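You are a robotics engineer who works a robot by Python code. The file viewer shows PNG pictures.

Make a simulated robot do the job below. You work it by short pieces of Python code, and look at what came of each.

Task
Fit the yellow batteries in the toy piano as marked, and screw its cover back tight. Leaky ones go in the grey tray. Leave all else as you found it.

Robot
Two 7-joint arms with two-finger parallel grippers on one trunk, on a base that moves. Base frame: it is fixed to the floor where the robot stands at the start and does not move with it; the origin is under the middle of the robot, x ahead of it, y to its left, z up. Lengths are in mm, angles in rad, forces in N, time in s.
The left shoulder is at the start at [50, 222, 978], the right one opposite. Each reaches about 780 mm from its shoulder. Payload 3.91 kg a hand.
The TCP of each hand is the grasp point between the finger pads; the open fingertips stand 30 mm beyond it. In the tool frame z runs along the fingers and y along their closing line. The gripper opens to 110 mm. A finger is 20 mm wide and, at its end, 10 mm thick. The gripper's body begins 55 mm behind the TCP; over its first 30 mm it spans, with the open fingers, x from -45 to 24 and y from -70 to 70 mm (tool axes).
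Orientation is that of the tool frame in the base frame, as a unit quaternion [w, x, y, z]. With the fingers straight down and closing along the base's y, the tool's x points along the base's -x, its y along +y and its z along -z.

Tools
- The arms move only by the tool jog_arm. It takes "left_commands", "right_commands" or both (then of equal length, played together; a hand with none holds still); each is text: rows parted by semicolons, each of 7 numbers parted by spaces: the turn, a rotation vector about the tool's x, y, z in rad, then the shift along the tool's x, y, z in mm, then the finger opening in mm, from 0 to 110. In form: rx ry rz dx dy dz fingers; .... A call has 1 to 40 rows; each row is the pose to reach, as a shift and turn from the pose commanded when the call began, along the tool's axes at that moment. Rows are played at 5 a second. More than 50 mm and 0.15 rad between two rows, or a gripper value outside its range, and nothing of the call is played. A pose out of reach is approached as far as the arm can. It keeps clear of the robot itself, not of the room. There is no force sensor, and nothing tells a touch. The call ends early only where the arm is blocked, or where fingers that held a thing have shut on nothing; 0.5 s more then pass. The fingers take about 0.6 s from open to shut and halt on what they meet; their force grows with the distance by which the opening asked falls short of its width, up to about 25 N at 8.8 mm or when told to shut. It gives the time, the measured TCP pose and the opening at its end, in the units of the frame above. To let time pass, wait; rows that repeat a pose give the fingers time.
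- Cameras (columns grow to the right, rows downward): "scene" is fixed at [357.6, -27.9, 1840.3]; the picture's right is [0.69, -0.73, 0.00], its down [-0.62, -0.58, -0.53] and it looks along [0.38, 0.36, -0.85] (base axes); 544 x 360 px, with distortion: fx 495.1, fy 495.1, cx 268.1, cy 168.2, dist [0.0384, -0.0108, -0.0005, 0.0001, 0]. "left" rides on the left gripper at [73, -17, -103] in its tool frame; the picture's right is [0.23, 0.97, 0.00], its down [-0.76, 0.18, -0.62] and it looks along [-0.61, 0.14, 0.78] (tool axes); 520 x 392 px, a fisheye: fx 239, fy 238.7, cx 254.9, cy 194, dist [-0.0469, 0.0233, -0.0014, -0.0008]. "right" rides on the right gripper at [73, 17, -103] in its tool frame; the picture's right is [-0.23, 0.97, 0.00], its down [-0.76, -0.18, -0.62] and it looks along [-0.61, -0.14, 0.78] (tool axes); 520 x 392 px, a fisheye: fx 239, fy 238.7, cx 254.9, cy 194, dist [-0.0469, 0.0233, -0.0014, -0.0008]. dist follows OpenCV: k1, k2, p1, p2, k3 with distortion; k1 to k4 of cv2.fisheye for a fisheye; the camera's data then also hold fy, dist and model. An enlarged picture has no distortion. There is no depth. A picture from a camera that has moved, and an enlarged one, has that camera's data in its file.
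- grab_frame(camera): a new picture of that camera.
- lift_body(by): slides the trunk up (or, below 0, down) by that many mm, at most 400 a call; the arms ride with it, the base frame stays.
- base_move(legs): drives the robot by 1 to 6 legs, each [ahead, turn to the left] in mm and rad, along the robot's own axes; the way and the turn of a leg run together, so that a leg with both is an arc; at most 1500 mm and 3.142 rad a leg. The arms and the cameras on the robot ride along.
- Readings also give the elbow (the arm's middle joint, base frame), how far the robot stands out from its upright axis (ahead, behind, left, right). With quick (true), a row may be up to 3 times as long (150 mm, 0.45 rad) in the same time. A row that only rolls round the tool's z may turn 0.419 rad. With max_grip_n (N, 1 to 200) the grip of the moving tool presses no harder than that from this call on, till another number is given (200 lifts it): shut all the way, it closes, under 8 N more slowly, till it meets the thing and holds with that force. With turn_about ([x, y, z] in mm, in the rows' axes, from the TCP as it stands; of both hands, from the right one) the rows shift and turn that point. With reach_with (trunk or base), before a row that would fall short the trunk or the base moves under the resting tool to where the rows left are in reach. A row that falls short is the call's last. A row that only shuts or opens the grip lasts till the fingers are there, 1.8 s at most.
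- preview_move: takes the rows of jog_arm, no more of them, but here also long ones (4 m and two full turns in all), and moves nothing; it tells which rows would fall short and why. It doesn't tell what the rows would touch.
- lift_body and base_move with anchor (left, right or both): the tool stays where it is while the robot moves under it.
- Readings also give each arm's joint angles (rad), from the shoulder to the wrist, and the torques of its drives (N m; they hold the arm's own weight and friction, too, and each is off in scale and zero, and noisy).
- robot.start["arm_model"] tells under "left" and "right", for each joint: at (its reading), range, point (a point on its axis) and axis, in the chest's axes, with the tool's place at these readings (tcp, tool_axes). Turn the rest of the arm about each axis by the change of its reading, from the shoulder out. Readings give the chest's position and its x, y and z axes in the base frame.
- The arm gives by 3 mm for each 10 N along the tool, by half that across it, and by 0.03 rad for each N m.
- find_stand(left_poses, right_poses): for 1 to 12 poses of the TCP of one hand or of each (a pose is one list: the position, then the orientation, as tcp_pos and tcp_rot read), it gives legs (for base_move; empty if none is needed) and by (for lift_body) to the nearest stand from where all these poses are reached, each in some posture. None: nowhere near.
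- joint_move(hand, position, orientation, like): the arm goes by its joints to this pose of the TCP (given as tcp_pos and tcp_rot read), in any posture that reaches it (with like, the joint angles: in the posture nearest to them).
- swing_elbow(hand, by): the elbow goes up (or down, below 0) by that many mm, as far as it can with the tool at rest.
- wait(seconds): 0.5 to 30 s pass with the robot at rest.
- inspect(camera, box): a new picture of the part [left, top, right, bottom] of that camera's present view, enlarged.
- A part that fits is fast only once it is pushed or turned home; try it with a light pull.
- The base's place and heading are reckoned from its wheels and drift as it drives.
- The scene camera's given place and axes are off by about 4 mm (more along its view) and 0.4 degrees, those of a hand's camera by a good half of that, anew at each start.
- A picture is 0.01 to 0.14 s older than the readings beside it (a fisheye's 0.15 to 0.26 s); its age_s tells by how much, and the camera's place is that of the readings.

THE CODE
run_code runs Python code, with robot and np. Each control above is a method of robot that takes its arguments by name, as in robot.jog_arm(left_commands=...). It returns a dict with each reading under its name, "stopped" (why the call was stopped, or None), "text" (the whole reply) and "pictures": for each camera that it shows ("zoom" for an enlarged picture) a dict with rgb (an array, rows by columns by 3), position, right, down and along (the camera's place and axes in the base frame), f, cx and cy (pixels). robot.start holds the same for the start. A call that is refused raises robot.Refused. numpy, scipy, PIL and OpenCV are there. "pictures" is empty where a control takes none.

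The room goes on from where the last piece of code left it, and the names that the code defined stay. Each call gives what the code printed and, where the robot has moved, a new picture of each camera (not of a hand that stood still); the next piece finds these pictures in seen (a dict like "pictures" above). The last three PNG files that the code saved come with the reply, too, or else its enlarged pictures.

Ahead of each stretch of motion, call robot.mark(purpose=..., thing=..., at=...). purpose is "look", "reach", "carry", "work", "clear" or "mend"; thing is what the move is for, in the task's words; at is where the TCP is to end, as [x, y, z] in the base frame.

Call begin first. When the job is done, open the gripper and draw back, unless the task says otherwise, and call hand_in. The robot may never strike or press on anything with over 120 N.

Request:
begin()

```text
The code runs in /workdir/runs/start0.
time_s: 0.0
left_tcp_pos: [265.7, 402.7, 1003.5]
left_tcp_rot: [0.0, -0.001, 1.0, 0.0]
left_grip_width: 110.0
left_joint angles: [0.487, 1.955, 0.054, 1.981, 2.14, -1.915, 0.424]
left_joint torques: [3.0, 8.41, 4.44, -2.03, 0.05, -0.01, 0.05]
left_elbow: [14.9, 500.0, 1086.3]
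right_tcp_pos: [337.6, 51.1, 978.9]
right_tcp_rot: [0.0, 0.001, 1.0, 0.0]
right_grip_width: 109.8
right_joint angles: [1.763, 0.014, -1.124, 1.581, 1.787, -2.011, 1.658]
right_joint torques: [10.65, 1.27, 5.02, -0.84, 0.07, 0.02, -0.13]
right_elbow: [341.8, -209.5, 1042.5]
trunk travel left (down, up): [-220.0, 263.0]
robot x, y, heading: [-1.7, 0.9, -0.003]
stands out: [400.0, 293.0, 568.0, 293.0]
chest position: [0.4, -0.7, 977.9]
chest axes: [[1.0, 0.0, 0.0], [0.0, 1.0, 0.0], [0.0, 0.0, 1.0]]
at 0 s; pictures: scene, right, left
```

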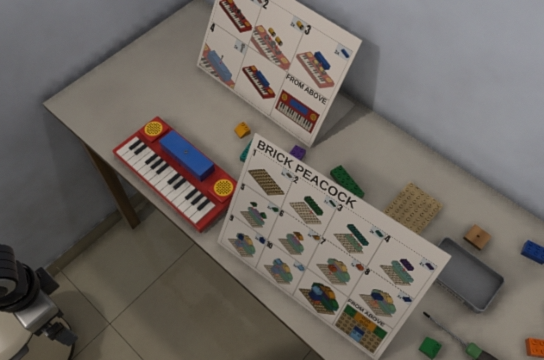

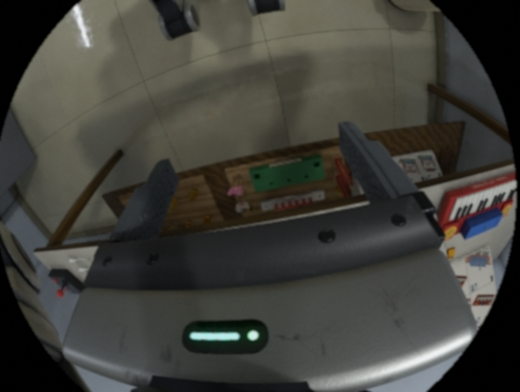

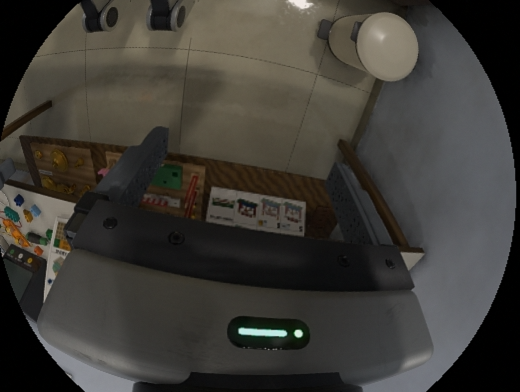

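```python
print(robot.start.keys())
print(robot.start['text'])
print(robot.start['arm_model'])
for k,v in robot.start['pictures'].items():
    print(k,{a:b for a,b in v.items() if a!='rgb'})
from PIL import Image
r=robot.inspect(camera="scene", box=[100,100,260,240])
print(r['text'])
print({a:b for a,b in r['pictures']['zoom'].items() if a!='rgb'}, r['pictures']['zoom']['rgb'].shape)
r=robot.inspect(camera="scene", box=[384,200,544,360])
r=robot.inspect(camera="scene", box=[180,0,380,160])
```

```text
dict_keys(['stopped', 'text', 'time_s', 'left_tcp_pos', 'left_tcp_rot', 'left_grip_width', 'left_joint angles', 'left_joint torques', 'left_elbow', 'right_tcp_pos', 'right_tcp_rot', 'right_grip_width', 'right_joint angles', 'right_joint torques', 'right_elbow', 'trunk travel left (down, up)', 'robot x, y, heading', 'stands out', 'chest position', 'chest axes', 'pictures', 'arm_model'])
time_s: 0.0
left_tcp_pos: [265.7, 402.7, 1003.5]
left_tcp_rot: [0.0, -0.001, 1.0, 0.0]
left_grip_width: 110.0
left_joint angles: [0.487, 1.955, 0.054, 1.981, 2.14, -1.915, 0.424]
left_joint torques: [3.0, 8.41, 4.44, -2.03, 0.05, -0.01, 0.05]
left_elbow: [14.9, 500.0, 1086.3]
right_tcp_pos: [337.6, 51.1, 978.9]
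right_tcp_rot: [0.0, 0.001, 1.0, 0.0]
right_grip_width: 109.8
right_joint angles: [1.763, 0.014, -1.124, 1.581, 1.787, -2.011, 1.658]
right_joint torques: [10.65, 1.27, 5.02, -0.84, 0.07, 0.02, -0.13]
right_elbow: [341.8, -209.5, 1042.5]
trunk travel left (down, up): [-220.0, 263.0]
robot x, y, heading: [-1.7, 0.9, -0.003]
stands out: [400.0, 293.0, 568.0, 293.0]
chest position: [0.4, -0.7, 977.9]
chest axes: [[1.0, 0.0, 0.0], [0.0, 1.0, 0.0], [0.0, 0.0, 1.0]]
{'left': {'at': [0.4866, 1.95425, 0.05341, 1.98025, 2.13977, -1.91375, 0.42481], 'range': [[-1.15192, 2.96706], [-0.40143, 2.56563], [-2.56563, 2.56563], [0.03491, 2.51327], [-2.86234, 2.86234], [-2.00713, 2.00713], [-3.00197, 3.00197]], 'point': [[50.0, 157.8, 0.0], [50.0, 222.2, 0.0], [34.4, 305.0, 29.5], [15.1, 497.8, 108.6], [97.9, 479.0, 149.8], [265.9, 403.1, 215.8], [265.9, 403.1, 160.8]], 'axis': [[0.0, -1.0, 0.0], [0.884, 0.0, 0.4676], [0.1749, -0.9274, -0.3307], [0.4801, 0.3736, -0.7937], [-0.8582, 0.3874, -0.3368], [-0.4117, -0.9113, 0.0008], [-0.0001, 0.001, 1.0]], 'slides': [False, False, False, False, False, False, False], 'tcp': [266.0, 402.9, 25.8], 'tool_axes': [[-1.0, -0.0005, -0.0001], [-0.0005, 1.0, -0.001], [0.0001, -0.001, -1.0]]}, 'right': {'at': [1.76208, 0.01449, -1.12347, 1.58092, 1.78722, -2.0101, 1.65824], 'range': [[-1.15192, 2.96706], [-0.40143, 2.56563], [-2.56563, 2.56563], [0.03491, 2.51327], [-2.86234, 2.86234], [-2.00713, 2.00713], [-3.00197, 3.00197]], 'point': [[50.0, -157.8, 0.0], [50.0, -222.2, 0.0], [137.6, -223.5, 17.0], [340.8, -208.5, 65.1], [353.1, -125.6, 108.2], [337.6, 51.0, 191.5], [337.6, 51.0, 136.5]], 'axis': [[0.0, -1.0, 0.0], [0.1901, 0.0, -0.9818], [0.9817, -0.0146, 0.1901], [-0.1776, -0.4325, 0.884], [-0.0792, 0.9016, 0.4252], [0.9962, 0.0875, 0.0], [0.0, -0.0001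, -1.0]], 'slides': [False, False, False, False, False, False, False], 'tcp': [337.6, 51.0, 1.5], 'tool_axes': [[-1.0, -0.0001, 0.0], [-0.0001, 1.0, -0.0001], [0.0, -0.0001, -1.0]]}}
scene {'position': array([ 357.6,  -27.9, 1840.3]), 'right': array([ 0.6863, -0.7273,  0.    ]), 'down': array([-0.6189, -0.584 , -0.5252]), 'along': array([ 0.382 ,  0.3604, -0.851 ]), 'f': 495.1, 'cx': 268.1, 'cy': 168.2, 'fy': 495.1, 'dist': array([ 0.0384, -0.0108, -0.0005,  0.0001,  0.    ]), 'model': 'radial', 'age_s': 0.037}
right {'position': array([ 264.1,   66.7, 1082.7]), 'right': array([2.271e-01, 9.739e-01, 9.000e-04]), 'down': array([ 0.7617, -0.1783,  0.6229]), 'along': array([ 0.6068, -0.1408, -0.7823]), 'f': 239.0, 'cx': 254.9, 'cy': 194.0, 'fy': 238.7, 'dist': array([-0.0469,  0.0233, -0.0014, -0.0008]), 'model': 'fisheye', 'age_s': 0.184}
left {'position': array([ 191.9,  386.1, 1107.1]), 'right': array([-0.2265,  0.974 , -0.001 ]), 'down': array([0.7615, 0.1777, 0.6232]), 'along': array([ 0.6073,  0.1404, -0.782 ]), 'f': 239.0, 'cx': 254.9, 'cy': 194.0, 'fy': 238.7, 'dist': array([-0.0469,  0.0233, -0.0014, -0.0008]), 'model': 'fisheye', 'age_s': 0.219}
2.56 times; it has an f, cx and cy of its own
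{'position': array([ 357.6,  -27.9, 1840.3]), 'right': array([ 0.6863, -0.7273,  0.    ]), 'down': array([-0.6189, -0.584 , -0.5252]), 'along': array([ 0.382 ,  0.3604, -0.851 ]), 'f': 1269.0, 'cx': 496.8, 'cy': 174.5, 'age_s': 0.037} (358, 544, 3)
at 0 s; pictures: 002_zoom.png, 003_zoom.png, 004_zoom.png
```

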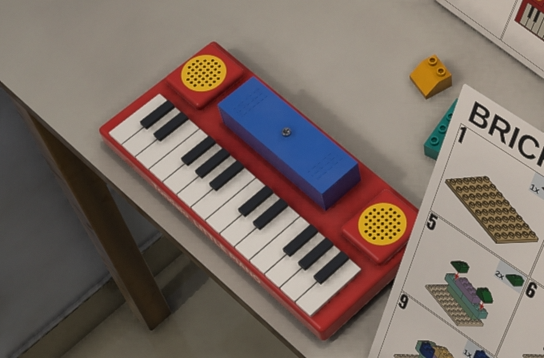

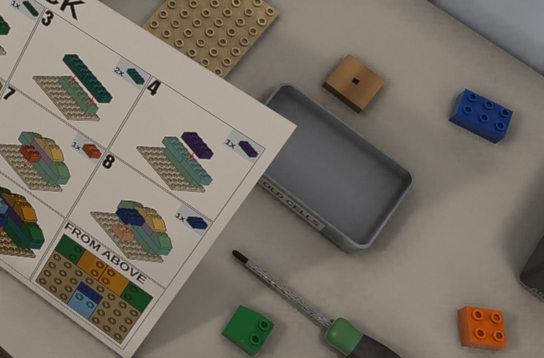

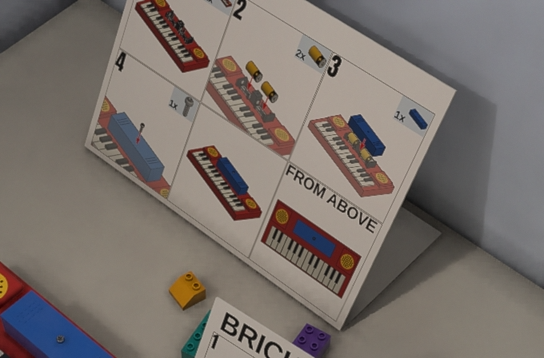

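```python
r=robot.inspect(camera="scene", box=[195,0,285,60])
r=robot.inspect(camera="scene", box=[245,10,335,80])
r=robot.inspect(camera="scene", box=[190,30,280,100])
```

```text
at 0 s; pictures: 005_zoom.png, 006_zoom.png, 007_zoom.png
```

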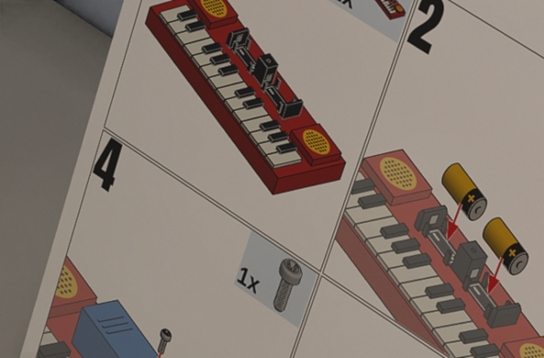

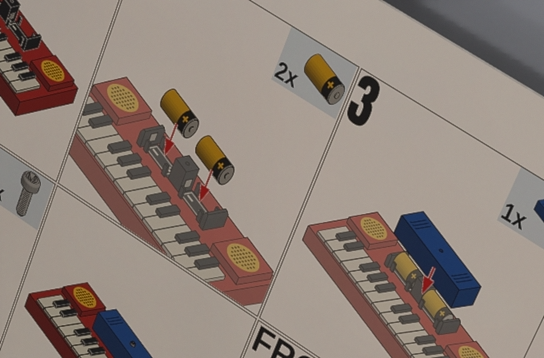

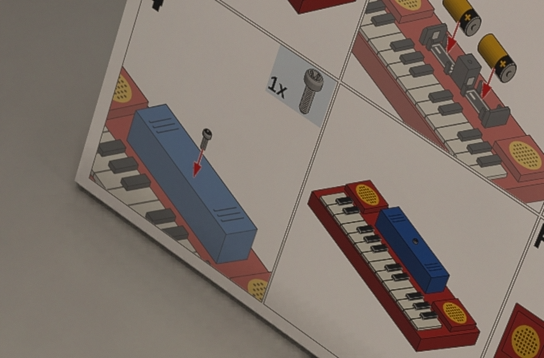

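```python
r=robot.inspect(camera="scene", box=[145,120,235,190])
r=robot.inspect(camera="scene", box=[410,295,500,360])
r=robot.inspect(camera="scene", box=[430,215,520,285])
```

```text
at 0 s; pictures: 008_zoom.png, 009_zoom.png, 010_zoom.png
```

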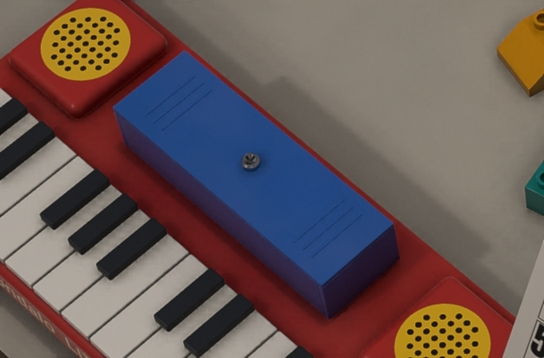

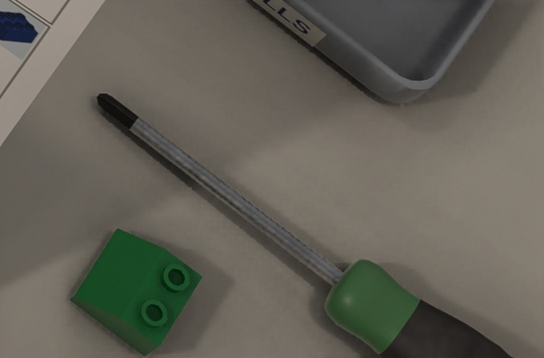

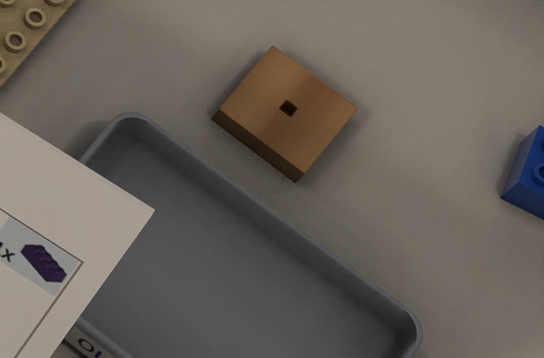

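```python
r=robot.inspect(camera="left", box=[0,170,110,330])
r=robot.inspect(camera="right", box=[20,220,130,320])
r=robot.inspect(camera="right", box=[420,160,520,320])
```

```text
at 0 s; pictures: 011_zoom.png, 012_zoom.png, 013_zoom.png
```

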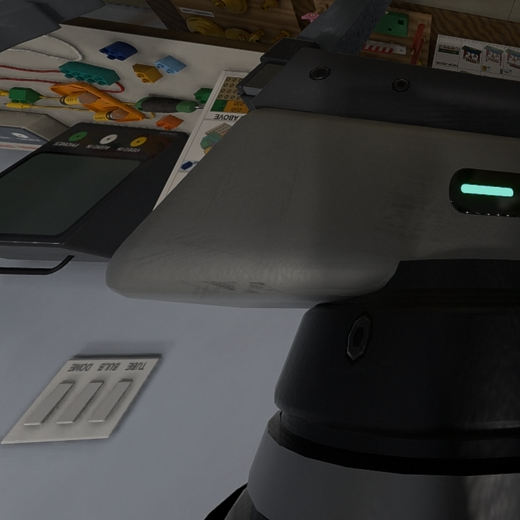

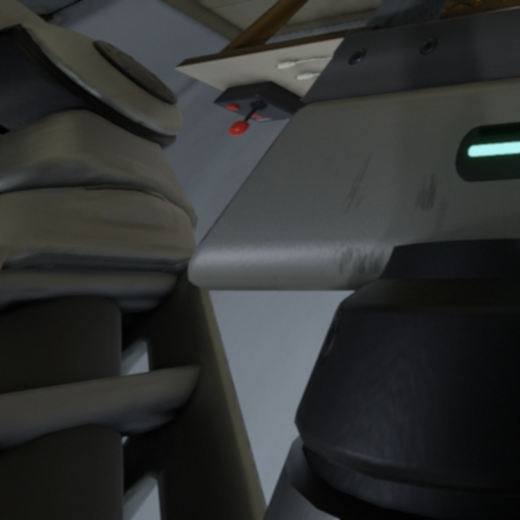

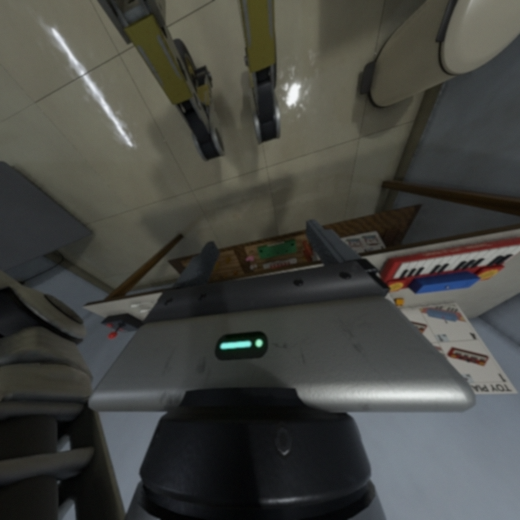

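```python
def zinfo(r): 
    return {a:b for a,b in r['pictures']['zoom'].items() if a!='rgb'}
z1=robot.inspect(camera="left", box=[0,190,60,260]); print(z1['text'], zinfo(z1))
z2=robot.inspect(camera="right", box=[436,170,516,250]); print(z2['text'], zinfo(z2))
z3=robot.inspect(camera="right", box=[445,240,500,320]); print(z3['text'], zinfo(z3))
```

```text
1.00 times; it has an f, cx and cy of its own {'position': array([ 191.9,  386.1, 1107.1]), 'right': array([-0.2265,  0.974 , -0.001 ]), 'down': array([0.7615, 0.1777, 0.6232]), 'along': array([ 0.6073,  0.1404, -0.782 ]), 'f': 239.1, 'cx': 512.5, 'cy': 7.2, 'age_s': 0.219}
0.51 times; it has an f, cx and cy of its own {'position': array([ 264.1,   66.7, 1082.7]), 'right': array([2.271e-01, 9.739e-01, 9.000e-04]), 'down': array([ 0.7617, -0.1783,  0.6229]), 'along': array([ 0.6068, -0.1408, -0.7823]), 'f': 121.3, 'cx': 259.8, 'cy': 259.8, 'age_s': 0.184}
1.16 times; it has an f, cx and cy of its own {'position': array([ 264.1,   66.7, 1082.7]), 'right': array([2.271e-01, 9.739e-01, 9.000e-04]), 'down': array([ 0.7617, -0.1783,  0.6229]), 'along': array([ 0.6068, -0.1408, -0.7823]), 'f': 276.1, 'cx': -72.3, 'cy': -72.3, 'age_s': 0.184}
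at 0 s; pictures: 014_zoom.png, 015_zoom.png, 016_zoom.png
```

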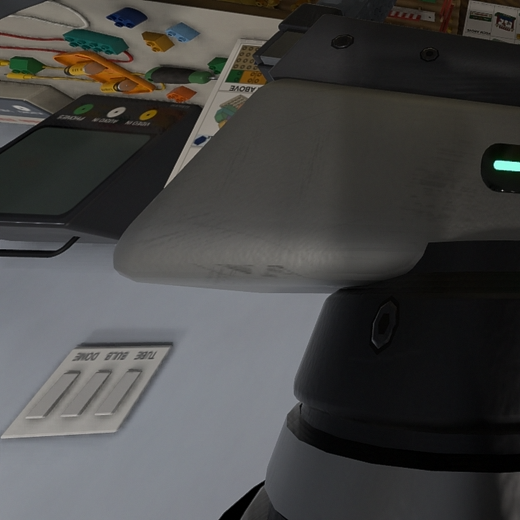

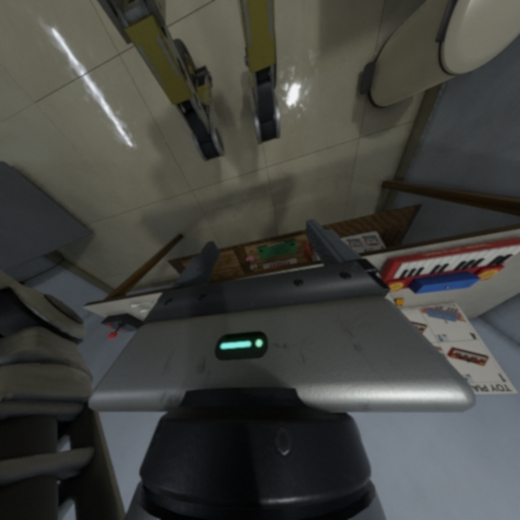

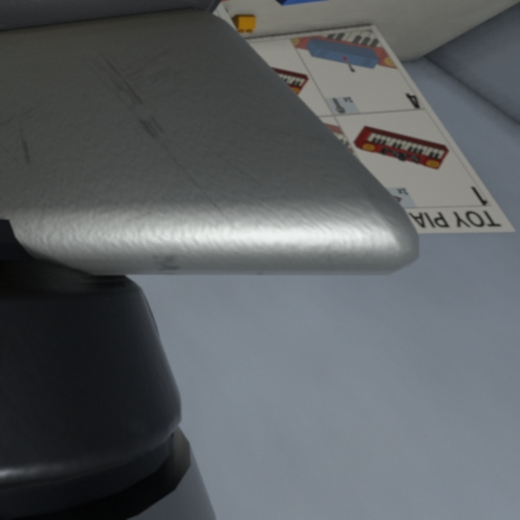

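```python
z1=robot.inspect(camera="left", box=[6,215,36,250]); print(z1['text'], zinfo(z1))
z2=robot.inspect(camera="left", box=[26,222,56,256]); print(z2['text'], zinfo(z2))
z3=robot.inspect(camera="right", box=[455,195,505,245]); print(z3['text'], zinfo(z3))
```

```text
4.11 times; it has an f, cx and cy of its own {'position': array([ 191.9,  386.1, 1107.1]), 'right': array([-0.2265,  0.974 , -0.001 ]), 'down': array([0.7615, 0.1777, 0.6232]), 'along': array([ 0.6073,  0.1404, -0.782 ]), 'f': 982.2, 'cx': 1868.7, 'cy': -15.3, 'age_s': 0.219}
5.22 times; it has an f, cx and cy of its own {'position': array([ 191.9,  386.1, 1107.1]), 'right': array([-0.2265,  0.974 , -0.001 ]), 'down': array([0.7615, 0.1777, 0.6232]), 'along': array([ 0.6073,  0.1404, -0.782 ]), 'f': 1246.5, 'cx': 1953.8, 'cy': -106.0, 'age_s': 0.219}
2.86 times; it has an f, cx and cy of its own {'position': array([ 264.1,   66.7, 1082.7]), 'right': array([2.271e-01, 9.739e-01, 9.000e-04]), 'down': array([ 0.7617, -0.1783,  0.6229]), 'along': array([ 0.6068, -0.1408, -0.7823]), 'f': 684.7, 'cx': -790.1, 'cy': 124.1, 'age_s': 0.184}
at 0 s; pictures: 017_zoom.png, 018_zoom.png, 019_zoom.png
```

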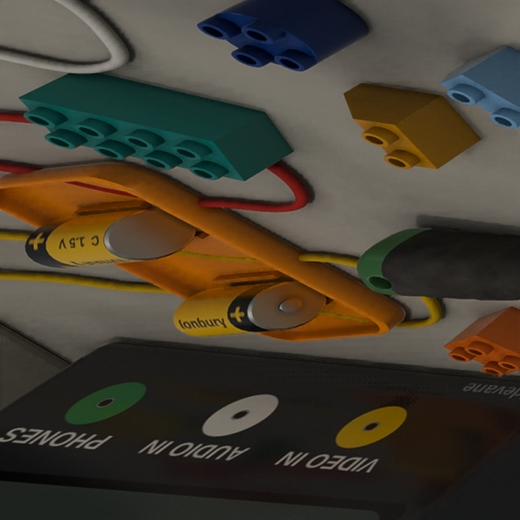

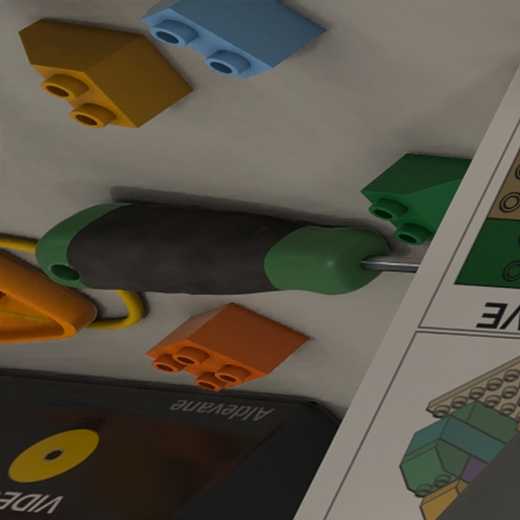

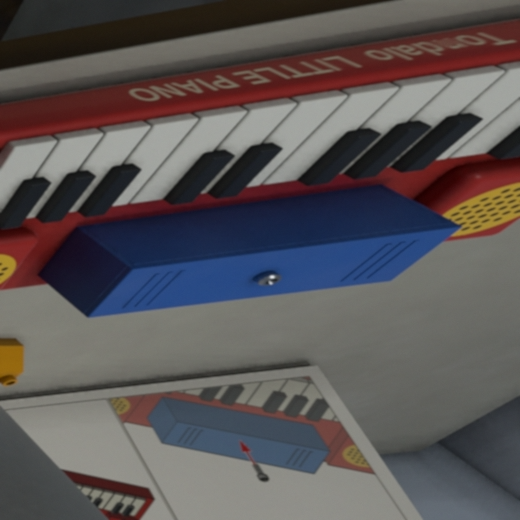

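```python
import cv2, json
from scipy.spatial.transform import Rotation as Rot
from scipy.optimize import least_squares
np.set_printoptions(precision=3, suppress=True, linewidth=150)
def ray(p,uv):
    u,v=uv
    f=p['f']; fy=p.get('fy',f)
    m=p.get('model')
    if m is None:
        x=(u-p['cx'])/f; y=(v-p['cy'])/fy
    else:
        K=np.array([[f,0,p['cx']],[0,fy,p['cy']],[0,0,1.]])
        pt=np.array([[[u,v]]],float)
        if m=='fisheye': x,y=cv2.fisheye.undistortPoints(pt,K,np.array(p['dist'],float))[0,0]
        else: x,y=cv2.undistortPoints(pt,K,np.array(p['dist'],float))[0,0]
    d=x*np.array(p['right'])+y*np.array(p['down'])+np.array(p['along'])
    return np.array(p['position'],float), d/np.linalg.norm(d)
def proj(p,X):
    X=np.array(X,float)-np.array(p['position'])
    c=np.array([X@p['right'],X@p['down'],X@p['along']])
    f=p['f']; fy=p.get('fy',f); m=p.get('model')
    if m is None: return np.array([f*c[0]/c[2]+p['cx'], fy*c[1]/c[2]+p['cy']])
    if m=='fisheye':
        r=np.hypot(c[0],c[1]); th=np.arctan2(r,c[2]); k=p['dist']
        td=th*(1+k[0]*th**2+k[1]*th**4+k[2]*th**6+k[3]*th**8)
        return np.array([f*td*c[0]/r+p['cx'], fy*td*c[1]/r+p['cy']])
    K=np.array([[f,0,p['cx']],[0,fy,p['cy']],[0,0,1.]])
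    return cv2.projectPoints(c.reshape(1,3),np.zeros(3),np.zeros(3),K,np.array(p['dist'],float))[0][0,0]
def onz(p,uv,z):
    o,d=ray(p,uv); return o+d*(z-o[2])/d[2]
def tri(*obs):
    A=np.zeros((3,3)); b=np.zeros(3); rs=[]
    for p,uv in obs:
        o,d=ray(p,uv); M=np.eye(3)-np.outer(d,d); A+=M; b+=M@o; rs.append((o,M))
    X=np.linalg.solve(A,b)
    return X,[round(float(np.linalg.norm(M@(X-o))),2) for o,M in rs]
def zoom(cam,box):
    return robot.inspect(camera=cam,box=[int(round(b)) for b in box])['pictures']['zoom']
S0=robot.start['pictures']
ZL1=z1['pictures']['zoom'];ZL2=z2['pictures']['zoom'];ZR3=z3['pictures']['zoom']
ZS_cover=zoom("scene",[145,120,235,190])
ZS_sd=zoom("scene",[410,295,500,360])
ZS_r=zoom("scene",[454,295,544,360])
print('screw',tri((ZS_cover,(250,160)),(ZR3,(268,280))))
print('cover corners top')
print(tri((ZS_cover,(113,106)),(ZR3,(459,227))))
print(tri((ZS_cover,(186,51)),(ZR3,(391,280))))
print(tri((ZS_cover,(394,223)),(ZR3,(90,316))))
print(tri((ZS_cover,(322,286)),(ZR3,(132,268))))
print('bottom', tri((ZS_cover,(329,319)),(ZR3,(79,226))), tri((ZS_cover,(399,258)),(ZR3,(40,273))))
print('green stud',tri((ZS_sd,(176,275)),(ZL2,(410,236))),tri((ZS_sd,(154,313)),(ZL2,(385,212))))
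print('shaft root',tri((ZS_sd,(338,279)),(ZL2,(364,263))))
```

```text
screw (array([705.357, 579.36 , 833.969]), [2.42, 2.42])
cover corners top
(array([681.289, 653.019, 831.147]), [2.83, 2.83])
(array([726.802, 652.762, 831.293]), [3.49, 3.49])
(array([729.588, 506.677, 829.378]), [3.02, 3.02])
(array([682.938, 505.385, 829.476]), [2.66, 2.66])
bottom (array([683.015, 506.499, 797.549]), [2.94, 2.94]) (array([729.796, 507.698, 796.334]), [2.92, 2.92])
green stud (array([ 750.2  , -124.631,  800.004]), [5.32, 5.32]) (array([ 733.679, -125.899,  800.187]), [4.88, 4.88])
shaft root (array([ 793.583, -169.681,  790.466]), [5.32, 5.32])
at 0 s; pictures: 020_zoom.png, 021_zoom.png, 022_zoom.png
```

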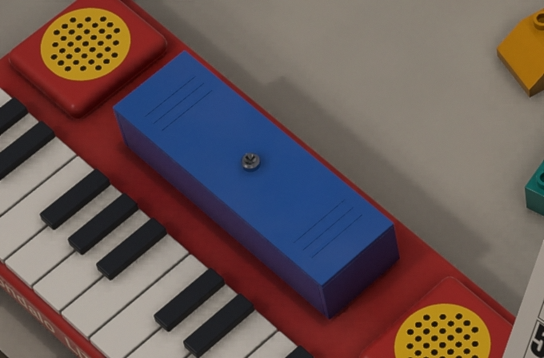

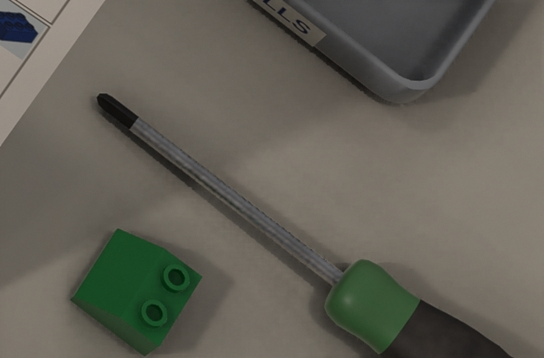

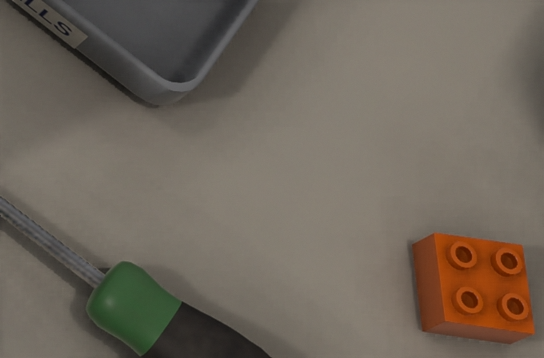

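```python
sc=S0['scene']
ZT=772
def ortho(p,x0,x1,y0,y1,z,s=1.0):
    # image: up = +x, left = +y
    ys=np.arange(y1,y0,-1/s); xs=np.arange(x1,x0,-1/s)
    Y,X=np.meshgrid(ys,xs)
    P=np.stack([X,Y,np.full_like(X,z)],-1).reshape(-1,3)-p['position']
    c=np.stack([P@p['right'],P@p['down'],P@p['along']],-1)
    f=p['f']; fy=p.get('fy',f); m=p.get('model')
    if m is None: uv=np.stack([f*c[:,0]/c[:,2]+p['cx'],fy*c[:,1]/c[:,2]+p['cy']],-1)
    elif m=='fisheye':
        r=np.hypot(c[:,0],c[:,1]); th=np.arctan2(r,c[:,2]); k=p['dist']
        td=th*(1+k[0]*th**2+k[1]*th**4+k[2]*th**6+k[3]*th**8)
        uv=np.stack([f*td*c[:,0]/r+p['cx'],fy*td*c[:,1]/r+p['cy']],-1)
    else:
        K=np.array([[f,0,p['cx']],[0,fy,p['cy']],[0,0,1.]])
        uv=cv2.projectPoints(c,np.zeros(3),np.zeros(3),K,np.array(p['dist'],float))[0][:,0]
    uv=uv.reshape(X.shape+(2,)).astype(np.float32)
    return cv2.remap(np.ascontiguousarray(p['rgb']),uv[...,0],uv[...,1],cv2.INTER_CUBIC)
def grid(im,x0,x1,y0,y1,s,step=100):
    im=im.copy()
    for y in range(int(np.ceil(y0/step))*step,int(y1)+1,step):
        u=int(round((y1-y)*s)); cv2.line(im,(u,0),(u,im.shape[0]),(0,255,255),1); cv2.putText(im,str(y),(u+2,12),0,0.4,(255,255,0),1)
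    for x in range(int(np.ceil(x0/step))*step,int(x1)+1,step):
        v=int(round((x1-x)*s)); cv2.line(im,(0,v),(im.shape[1],v),(0,255,255),1); cv2.putText(im,str(x),(2,v-2),0,0.4,(255,255,0),1)
    return im
im=ortho(sc,400,1300,-400,1000,ZT,0.8)
Image.fromarray(grid(im,400,1300,-400,1000,0.8)).save('map.png')
im=ortho(S0['left'],400,1300,-1000,100,ZT,0.8)
Image.fromarray(grid(im,400,1300,-1000,100,0.8)).save('map2.png')
print('table corners',onz(sc,(44,102),ZT),onz(sc,(325,359),ZT), onz(sc,(190,0),ZT))
print('peacock bottom',onz(sc,(219,243),ZT),onz(sc,(376,360),ZT))
print('piano sheet bottom',onz(sc,(196,65),ZT),onz(sc,(310,147),ZT))
for z in (950,1000,1050):
    print(z,'peacock top',onz(sc,(256,133),z),onz(sc,(451,255),z),'piano top',onz(sc,(362,39),z))
print('cells',onz(ZL1,(145,235),790),onz(ZL1,(45,245),790),onz(ZL1,(288,305),790),onz(ZL1,(190,313),790))
print('handle end',onz(ZL2,(40,250),788))
```

```text
table corners [ 570.639 1017.221  772.   ] [584.165  26.32  772.   ] [1124.273 1037.604  772.   ]
peacock bottom [610.926 367.493 772.   ] [654.145 -50.026 772.   ]
piano sheet bottom [949.423 818.068 772.   ] [959.164 389.697 772.   ]
950 peacock top [805.358 431.301 950.   ] [854.531 -35.935 950.   ] piano top [1195.43   439.066  950.   ]
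1000 peacock top [ 780.211  405.512 1000.   ] [ 826.623  -35.483 1000.   ] piano top [1148.377  412.841 1000.   ]
1050 peacock top [ 755.065  379.722 1050.   ] [ 798.715  -35.032 1050.   ] piano top [1101.324  386.616 1050.   ]
cells [ 803.642 -391.366  790.   ] [ 825.943 -449.715  790.   ] [ 862.263 -366.13   790.   ] [ 884.296 -426.011  790.   ]
handle end [ 812.929 -304.7    788.   ]
at 0 s; pictures: map.png, map2.png
```

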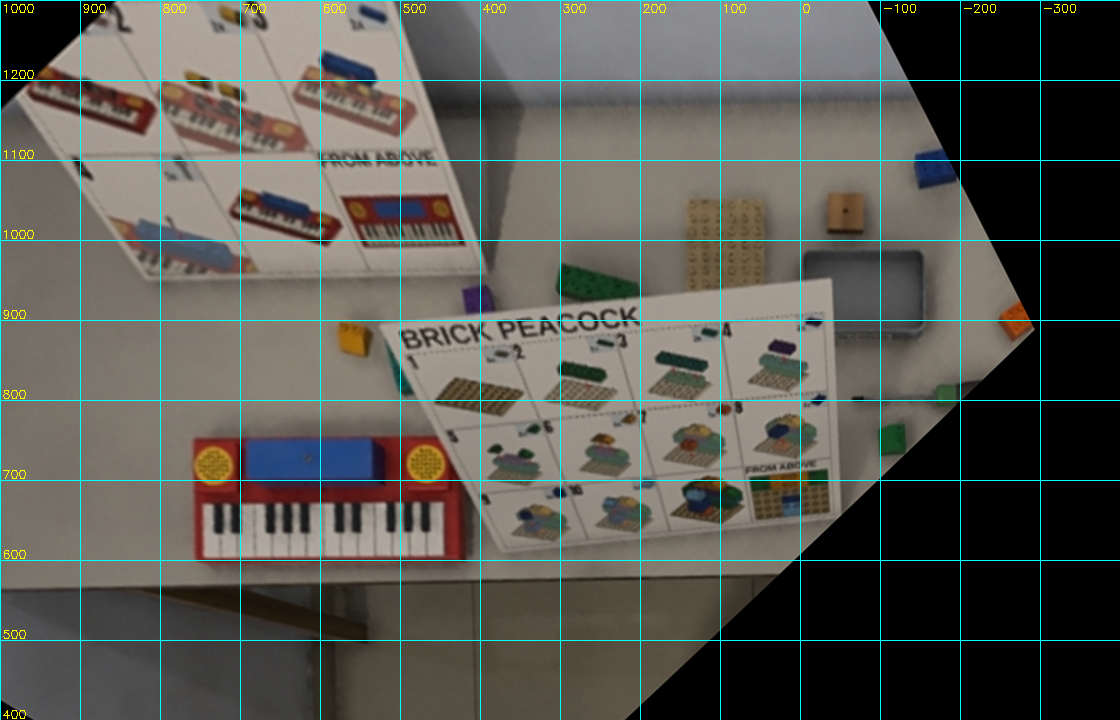

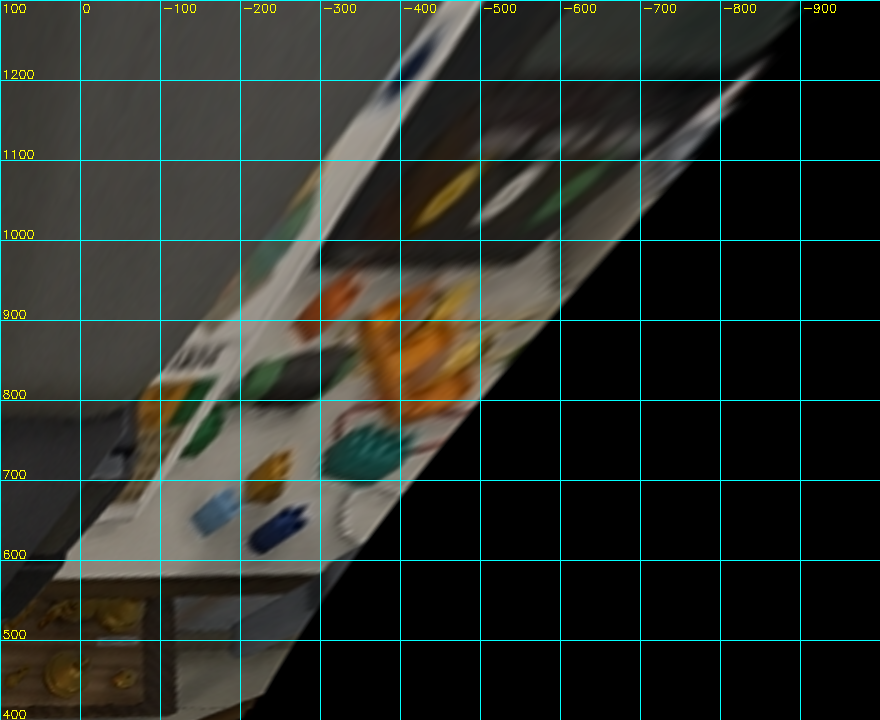

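```python
L=S0['left'];Rr=S0['right']
print('wall base',onz(sc,(60,268),0),onz(sc,(125,215),0))
print('table leg foot',onz(sc,(135,227),0), onz(L,(342,145),0), onz(Rr,(432,88),0), 'right leg',onz(Rr,(120,153),0),onz(L,(50,104),0))
print('bin foot',onz(L,(330,45),0),onz(L,(322,28),0),onz(L,(355,70),0))
for z in (300,400,500): print('bin top',z,onz(L,(387,45),z),onz(L,(357,45),z),onz(L,(390,80),z))
print('wheels',tri((L,(98,30)),(Rr,(180,37))),tri((L,(165,28)),(Rr,(266,12))))
print('shelf corner',tri((L,(21,136)),(Rr,(103,195))))
print('table corner',tri((L,(424,250)),(sc,(44,102))), onz(Rr,(35,250),ZT))
Image.fromarray(L['rgb']).resize((1040,784),Image.LANCZOS).save('a.png')
Image.fromarray(Rr['rgb']).resize((1040,784),Image.LANCZOS).save('b.png')
Image.fromarray(sc['rgb']).resize((1088,720),Image.LANCZOS).save('c.png')
```

```text
wall base [ 303.233 1024.809    0.   ] [ 614.977 1024.327    0.   ]
table leg foot [608.99  951.818   0.   ] [614.819 966.164   0.   ] [602.643 982.045   0.   ] right leg [ 631.431 -817.747    0.   ] [ 643.99  -815.974    0.   ]
bin foot [133.028 720.398   0.   ] [ 65.879 661.205   0.   ] [205.581 878.334   0.   ]
bin top 300 [ 58.574 831.904 300.   ] [110.831 721.419 300.   ] [179.655 895.161 300.   ]
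bin top 400 [ 75.093 776.669 400.   ] [120.875 679.873 400.   ] [181.172 832.088 400.   ]
bin top 500 [ 91.612 721.434 500.   ] [130.92  638.327 500.   ] [182.689 769.015 500.   ]
wheels (array([ 203.729, -136.554,  382.352]), [1.26, 1.26]) (array([200.343, 114.129, 382.774]), [2.06, 2.06])
shelf corner (array([ 722.651, -836.69 ,  278.281]), [4.79, 4.79])
table corner (array([ 577.274, 1044.202,  742.65 ]), [1.56, 1.56]) [ 576.434 -823.263  772.   ]
at 0 s; pictures: a.png, b.png, c.png
```

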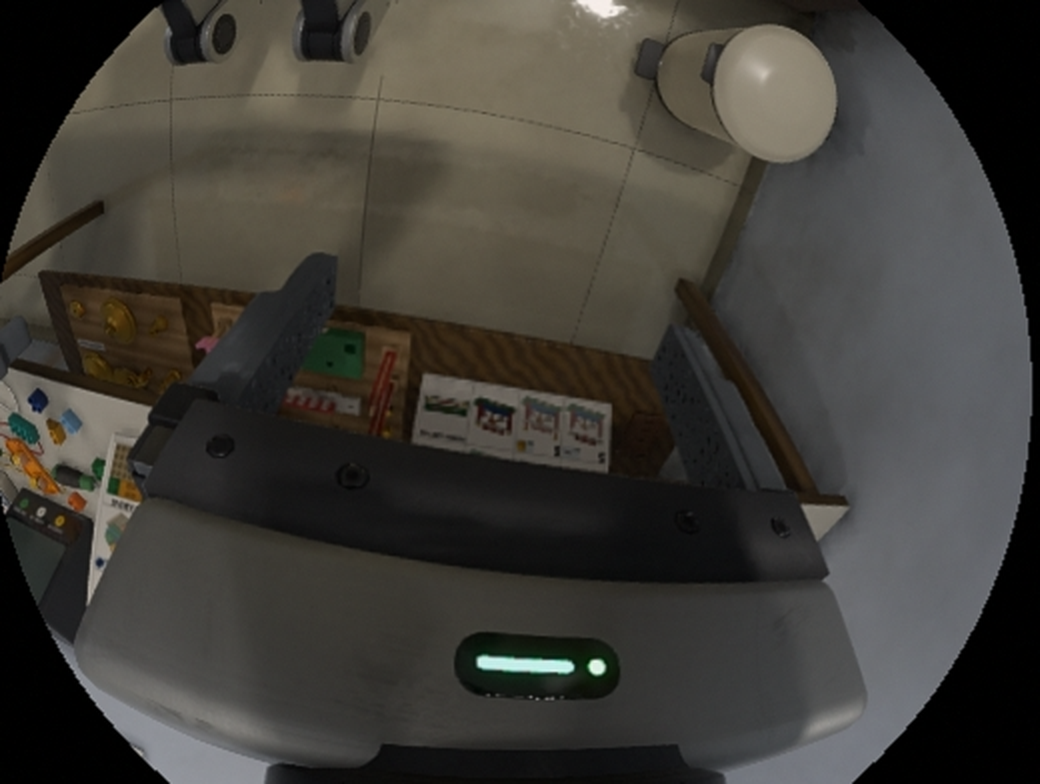

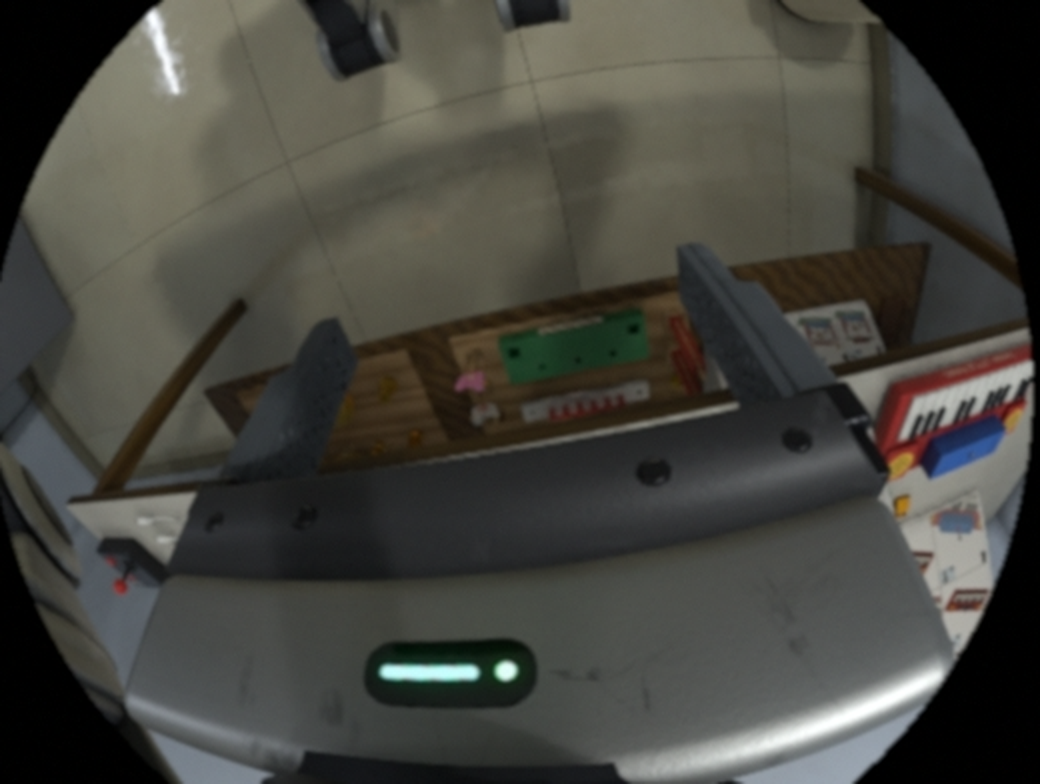

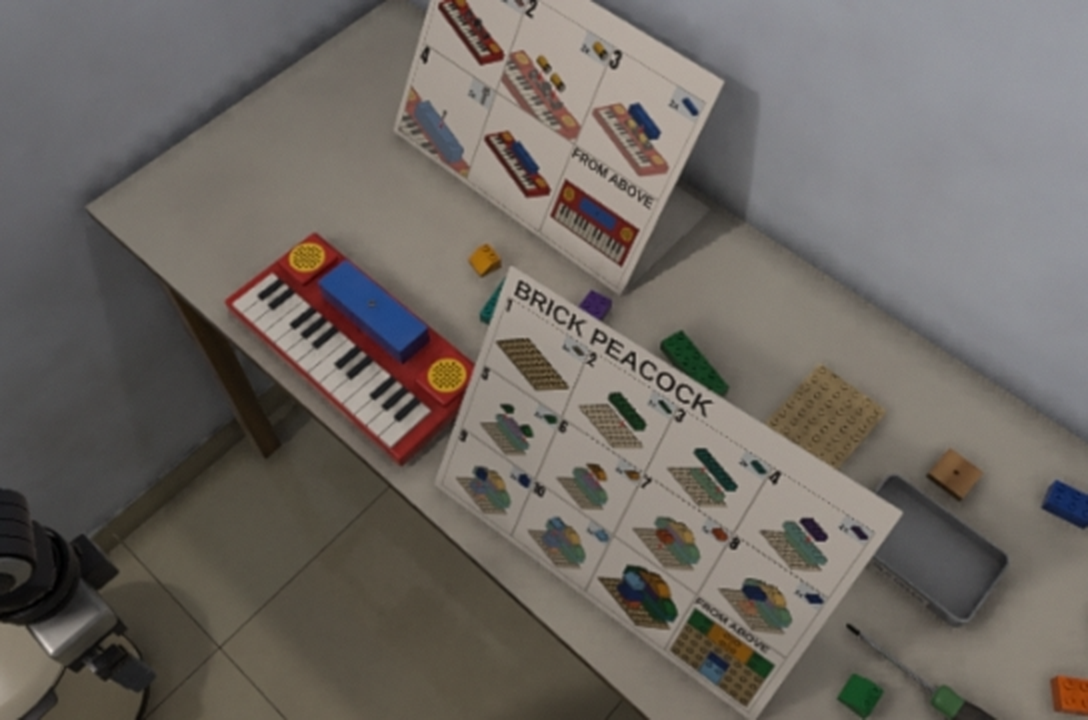

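```python
AM=robot.start['arm_model']
ST=dict(robot.start)
def upd(r):
    for k,v in r.items():
        if k!='pictures': ST[k]=v
    return r
def q2R(q): return Rot.from_quat([q[1],q[2],q[3],q[0]]).as_matrix()
def R2q(R):
    q=Rot.from_matrix(R).as_quat(); return [float(q[3]),float(q[0]),float(q[1]),float(q[2])]
def pose(h,s=None):
    s=s or ST
    return np.array(s[h+'_tcp_pos'],float), q2R(s[h+'_tcp_rot'])
def rv(v): return Rot.from_rotvec(v).as_matrix()
def Rz(a): return rv([0,0,a])
def Rx(a): return rv([a,0,0])
def Ry(a): return rv([0,a,0])
def lg(R): return Rot.from_matrix(R).as_rotvec()
D=np.deg2rad
DOWN=np.array([[-1,0,0],[0,1,0],[0,0,-1.]]).T
def fk(h,q):
    m=AM[h]; R=np.eye(3); t=np.zeros(3); pts=[]; axs=[]
    for i in range(7):
        p=np.array(m['point'][i]); a=np.array(m['axis'][i]); a=a/np.linalg.norm(a)
        pts.append(R@p+t); axs.append(R@a)
        Ri=rv(a*(q[i]-m['at'][i])); t=R@(p-Ri@p)+t; R=R@Ri
    return R@np.array(m['tcp'])+t, R@np.array(m['tool_axes']).T, np.array(pts), np.array(axs)
def chest(s=None):
    s=s or ST
    return np.array(s['chest position'],float), np.array(s['chest axes'],float).T
def mkchest(x,y,hd,z): return np.array([x,y,z],float), Rz(hd)
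def ikstep(h,q,p,R,ch,it=30,center=0.05):
    c,Rc=ch; p=Rc.T@(p-c); R=Rc.T@R
    rg=np.array(AM[h]['range']); q=np.array(q,float); mid=rg.mean(1); half=(rg[:,1]-rg[:,0])/2
    for k in range(it):
        pp,RR,pts,axs=fk(h,q)
        e=np.r_[(p-pp)/300,lg(R@RR.T)]
        J=np.vstack([np.cross(axs,pp-pts).T/300,axs.T])
        free=np.ones(7,bool)
        for _ in range(3):
            Jf=J*free
            Ji=Jf.T@np.linalg.inv(Jf@Jf.T+1e-3*np.eye(6))
            dq=Ji@e
            if k<it-8: dq+=(np.eye(7)-Ji@Jf)@(-center*((q-mid)/half)**5)*free
            bad=((q+dq>rg[:,1])|(q+dq<rg[:,0]))&free&((q>=rg[:,1]-1e-6)|(q<=rg[:,0]+1e-6))
            if not bad.any(): break
            free&=~bad
        n=np.abs(dq).max()
        if n>0.3: dq*=0.3/n
        q=np.clip(q+dq,rg[:,0],rg[:,1])
    pp,RR,pts,axs=fk(h,q)
    return q,np.linalg.norm(p-pp),np.linalg.norm(lg(R@RR.T)),(pts@Rc.T+c)
for h in ('left','right'):
    p,R,pts,axs=fk(h,np.zeros(7)); print(h,p,'\n',R,'\n',pts,'\n',axs)
r=robot.preview_move(right_commands="0 0 0 -100 -200 -50 60")
print(r)
print(robot.find_stand(right_poses=[[795,-185,785]+R2q(Rz(-np.pi/2)@DOWN),[925,-100,790]+R2q(Rz(-np.pi/2)@DOWN),[870,-395,790]+R2q(Rz(-np.pi/2)@DOWN)]))
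print(robot.find_stand(left_poses=[[705,579,1000]+R2q(DOWN)],right_poses=[[705,620,830]+R2q(Rz(np.pi/2)@DOWN)]))
```

```text
left [  49.9    222.08  -775.629] 
 [[-1.  0. -0.]
 [ 0.  1. -0.]
 [ 0. -0. -1.]] 
 [[  50.     157.8      0.   ]
 [  50.     222.2      0.   ]
 [  49.999  222.17   -89.272]
 [  69.942  222.185 -297.607]
 [  49.86   222.159 -389.821]
 [  49.883  222.108 -585.629]
 [  49.844  222.152 -640.629]] 
 [[ 0. -1.  0.]
 [ 1.  0. -0.]
 [ 0.  0.  1.]
 [-0. -1. -0.]
 [ 0. -0.  1.]
 [-0. -1. -0.]
 [ 0.  0.  1.]]
right [  50.031 -222.28  -775.611] 
 [[-1.  0. -0.]
 [ 0.  1. -0.]
 [ 0. -0. -1.]] 
 [[  50.    -157.8      0.   ]
 [  50.    -222.2      0.   ]
 [  50.035 -222.207  -89.244]
 [  70.019 -222.171 -297.641]
 [  50.028 -222.242 -389.737]
 [  50.033 -222.275 -585.611]
 [  50.036 -222.28  -640.611]] 
 [[ 0. -1.  0.]
 [-1.  0.  0.]
 [-0. -0. -1.]
 [ 0. -1.  0.]
 [-0. -0. -1.]
 [ 0. -1.  0.]
 [-0. -0. -1.]]
{'stopped': None, 'text': 'every row is in reach', 'every row is in reach': '', 'pictures': {}}
{'stopped': None, 'text': 'legs: [[375.0, 0.0], [0.0, 0.262]]\nby: 0.0', 'legs': [[375.0, 0.0], [0.0, 0.262]], 'by': 0.0, 'pictures': {}}
{'stopped': None, 'text': 'legs: [[0.0, 0.876], [585.8, 0.0], [0.0, -0.876]]\nby: 0.0', 'legs': [[0.0, 0.876], [585.8, 0.0], [0.0, -0.876]], 'by': 0.0, 'pictures': {}}
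at 0 s; pictures: scene
```

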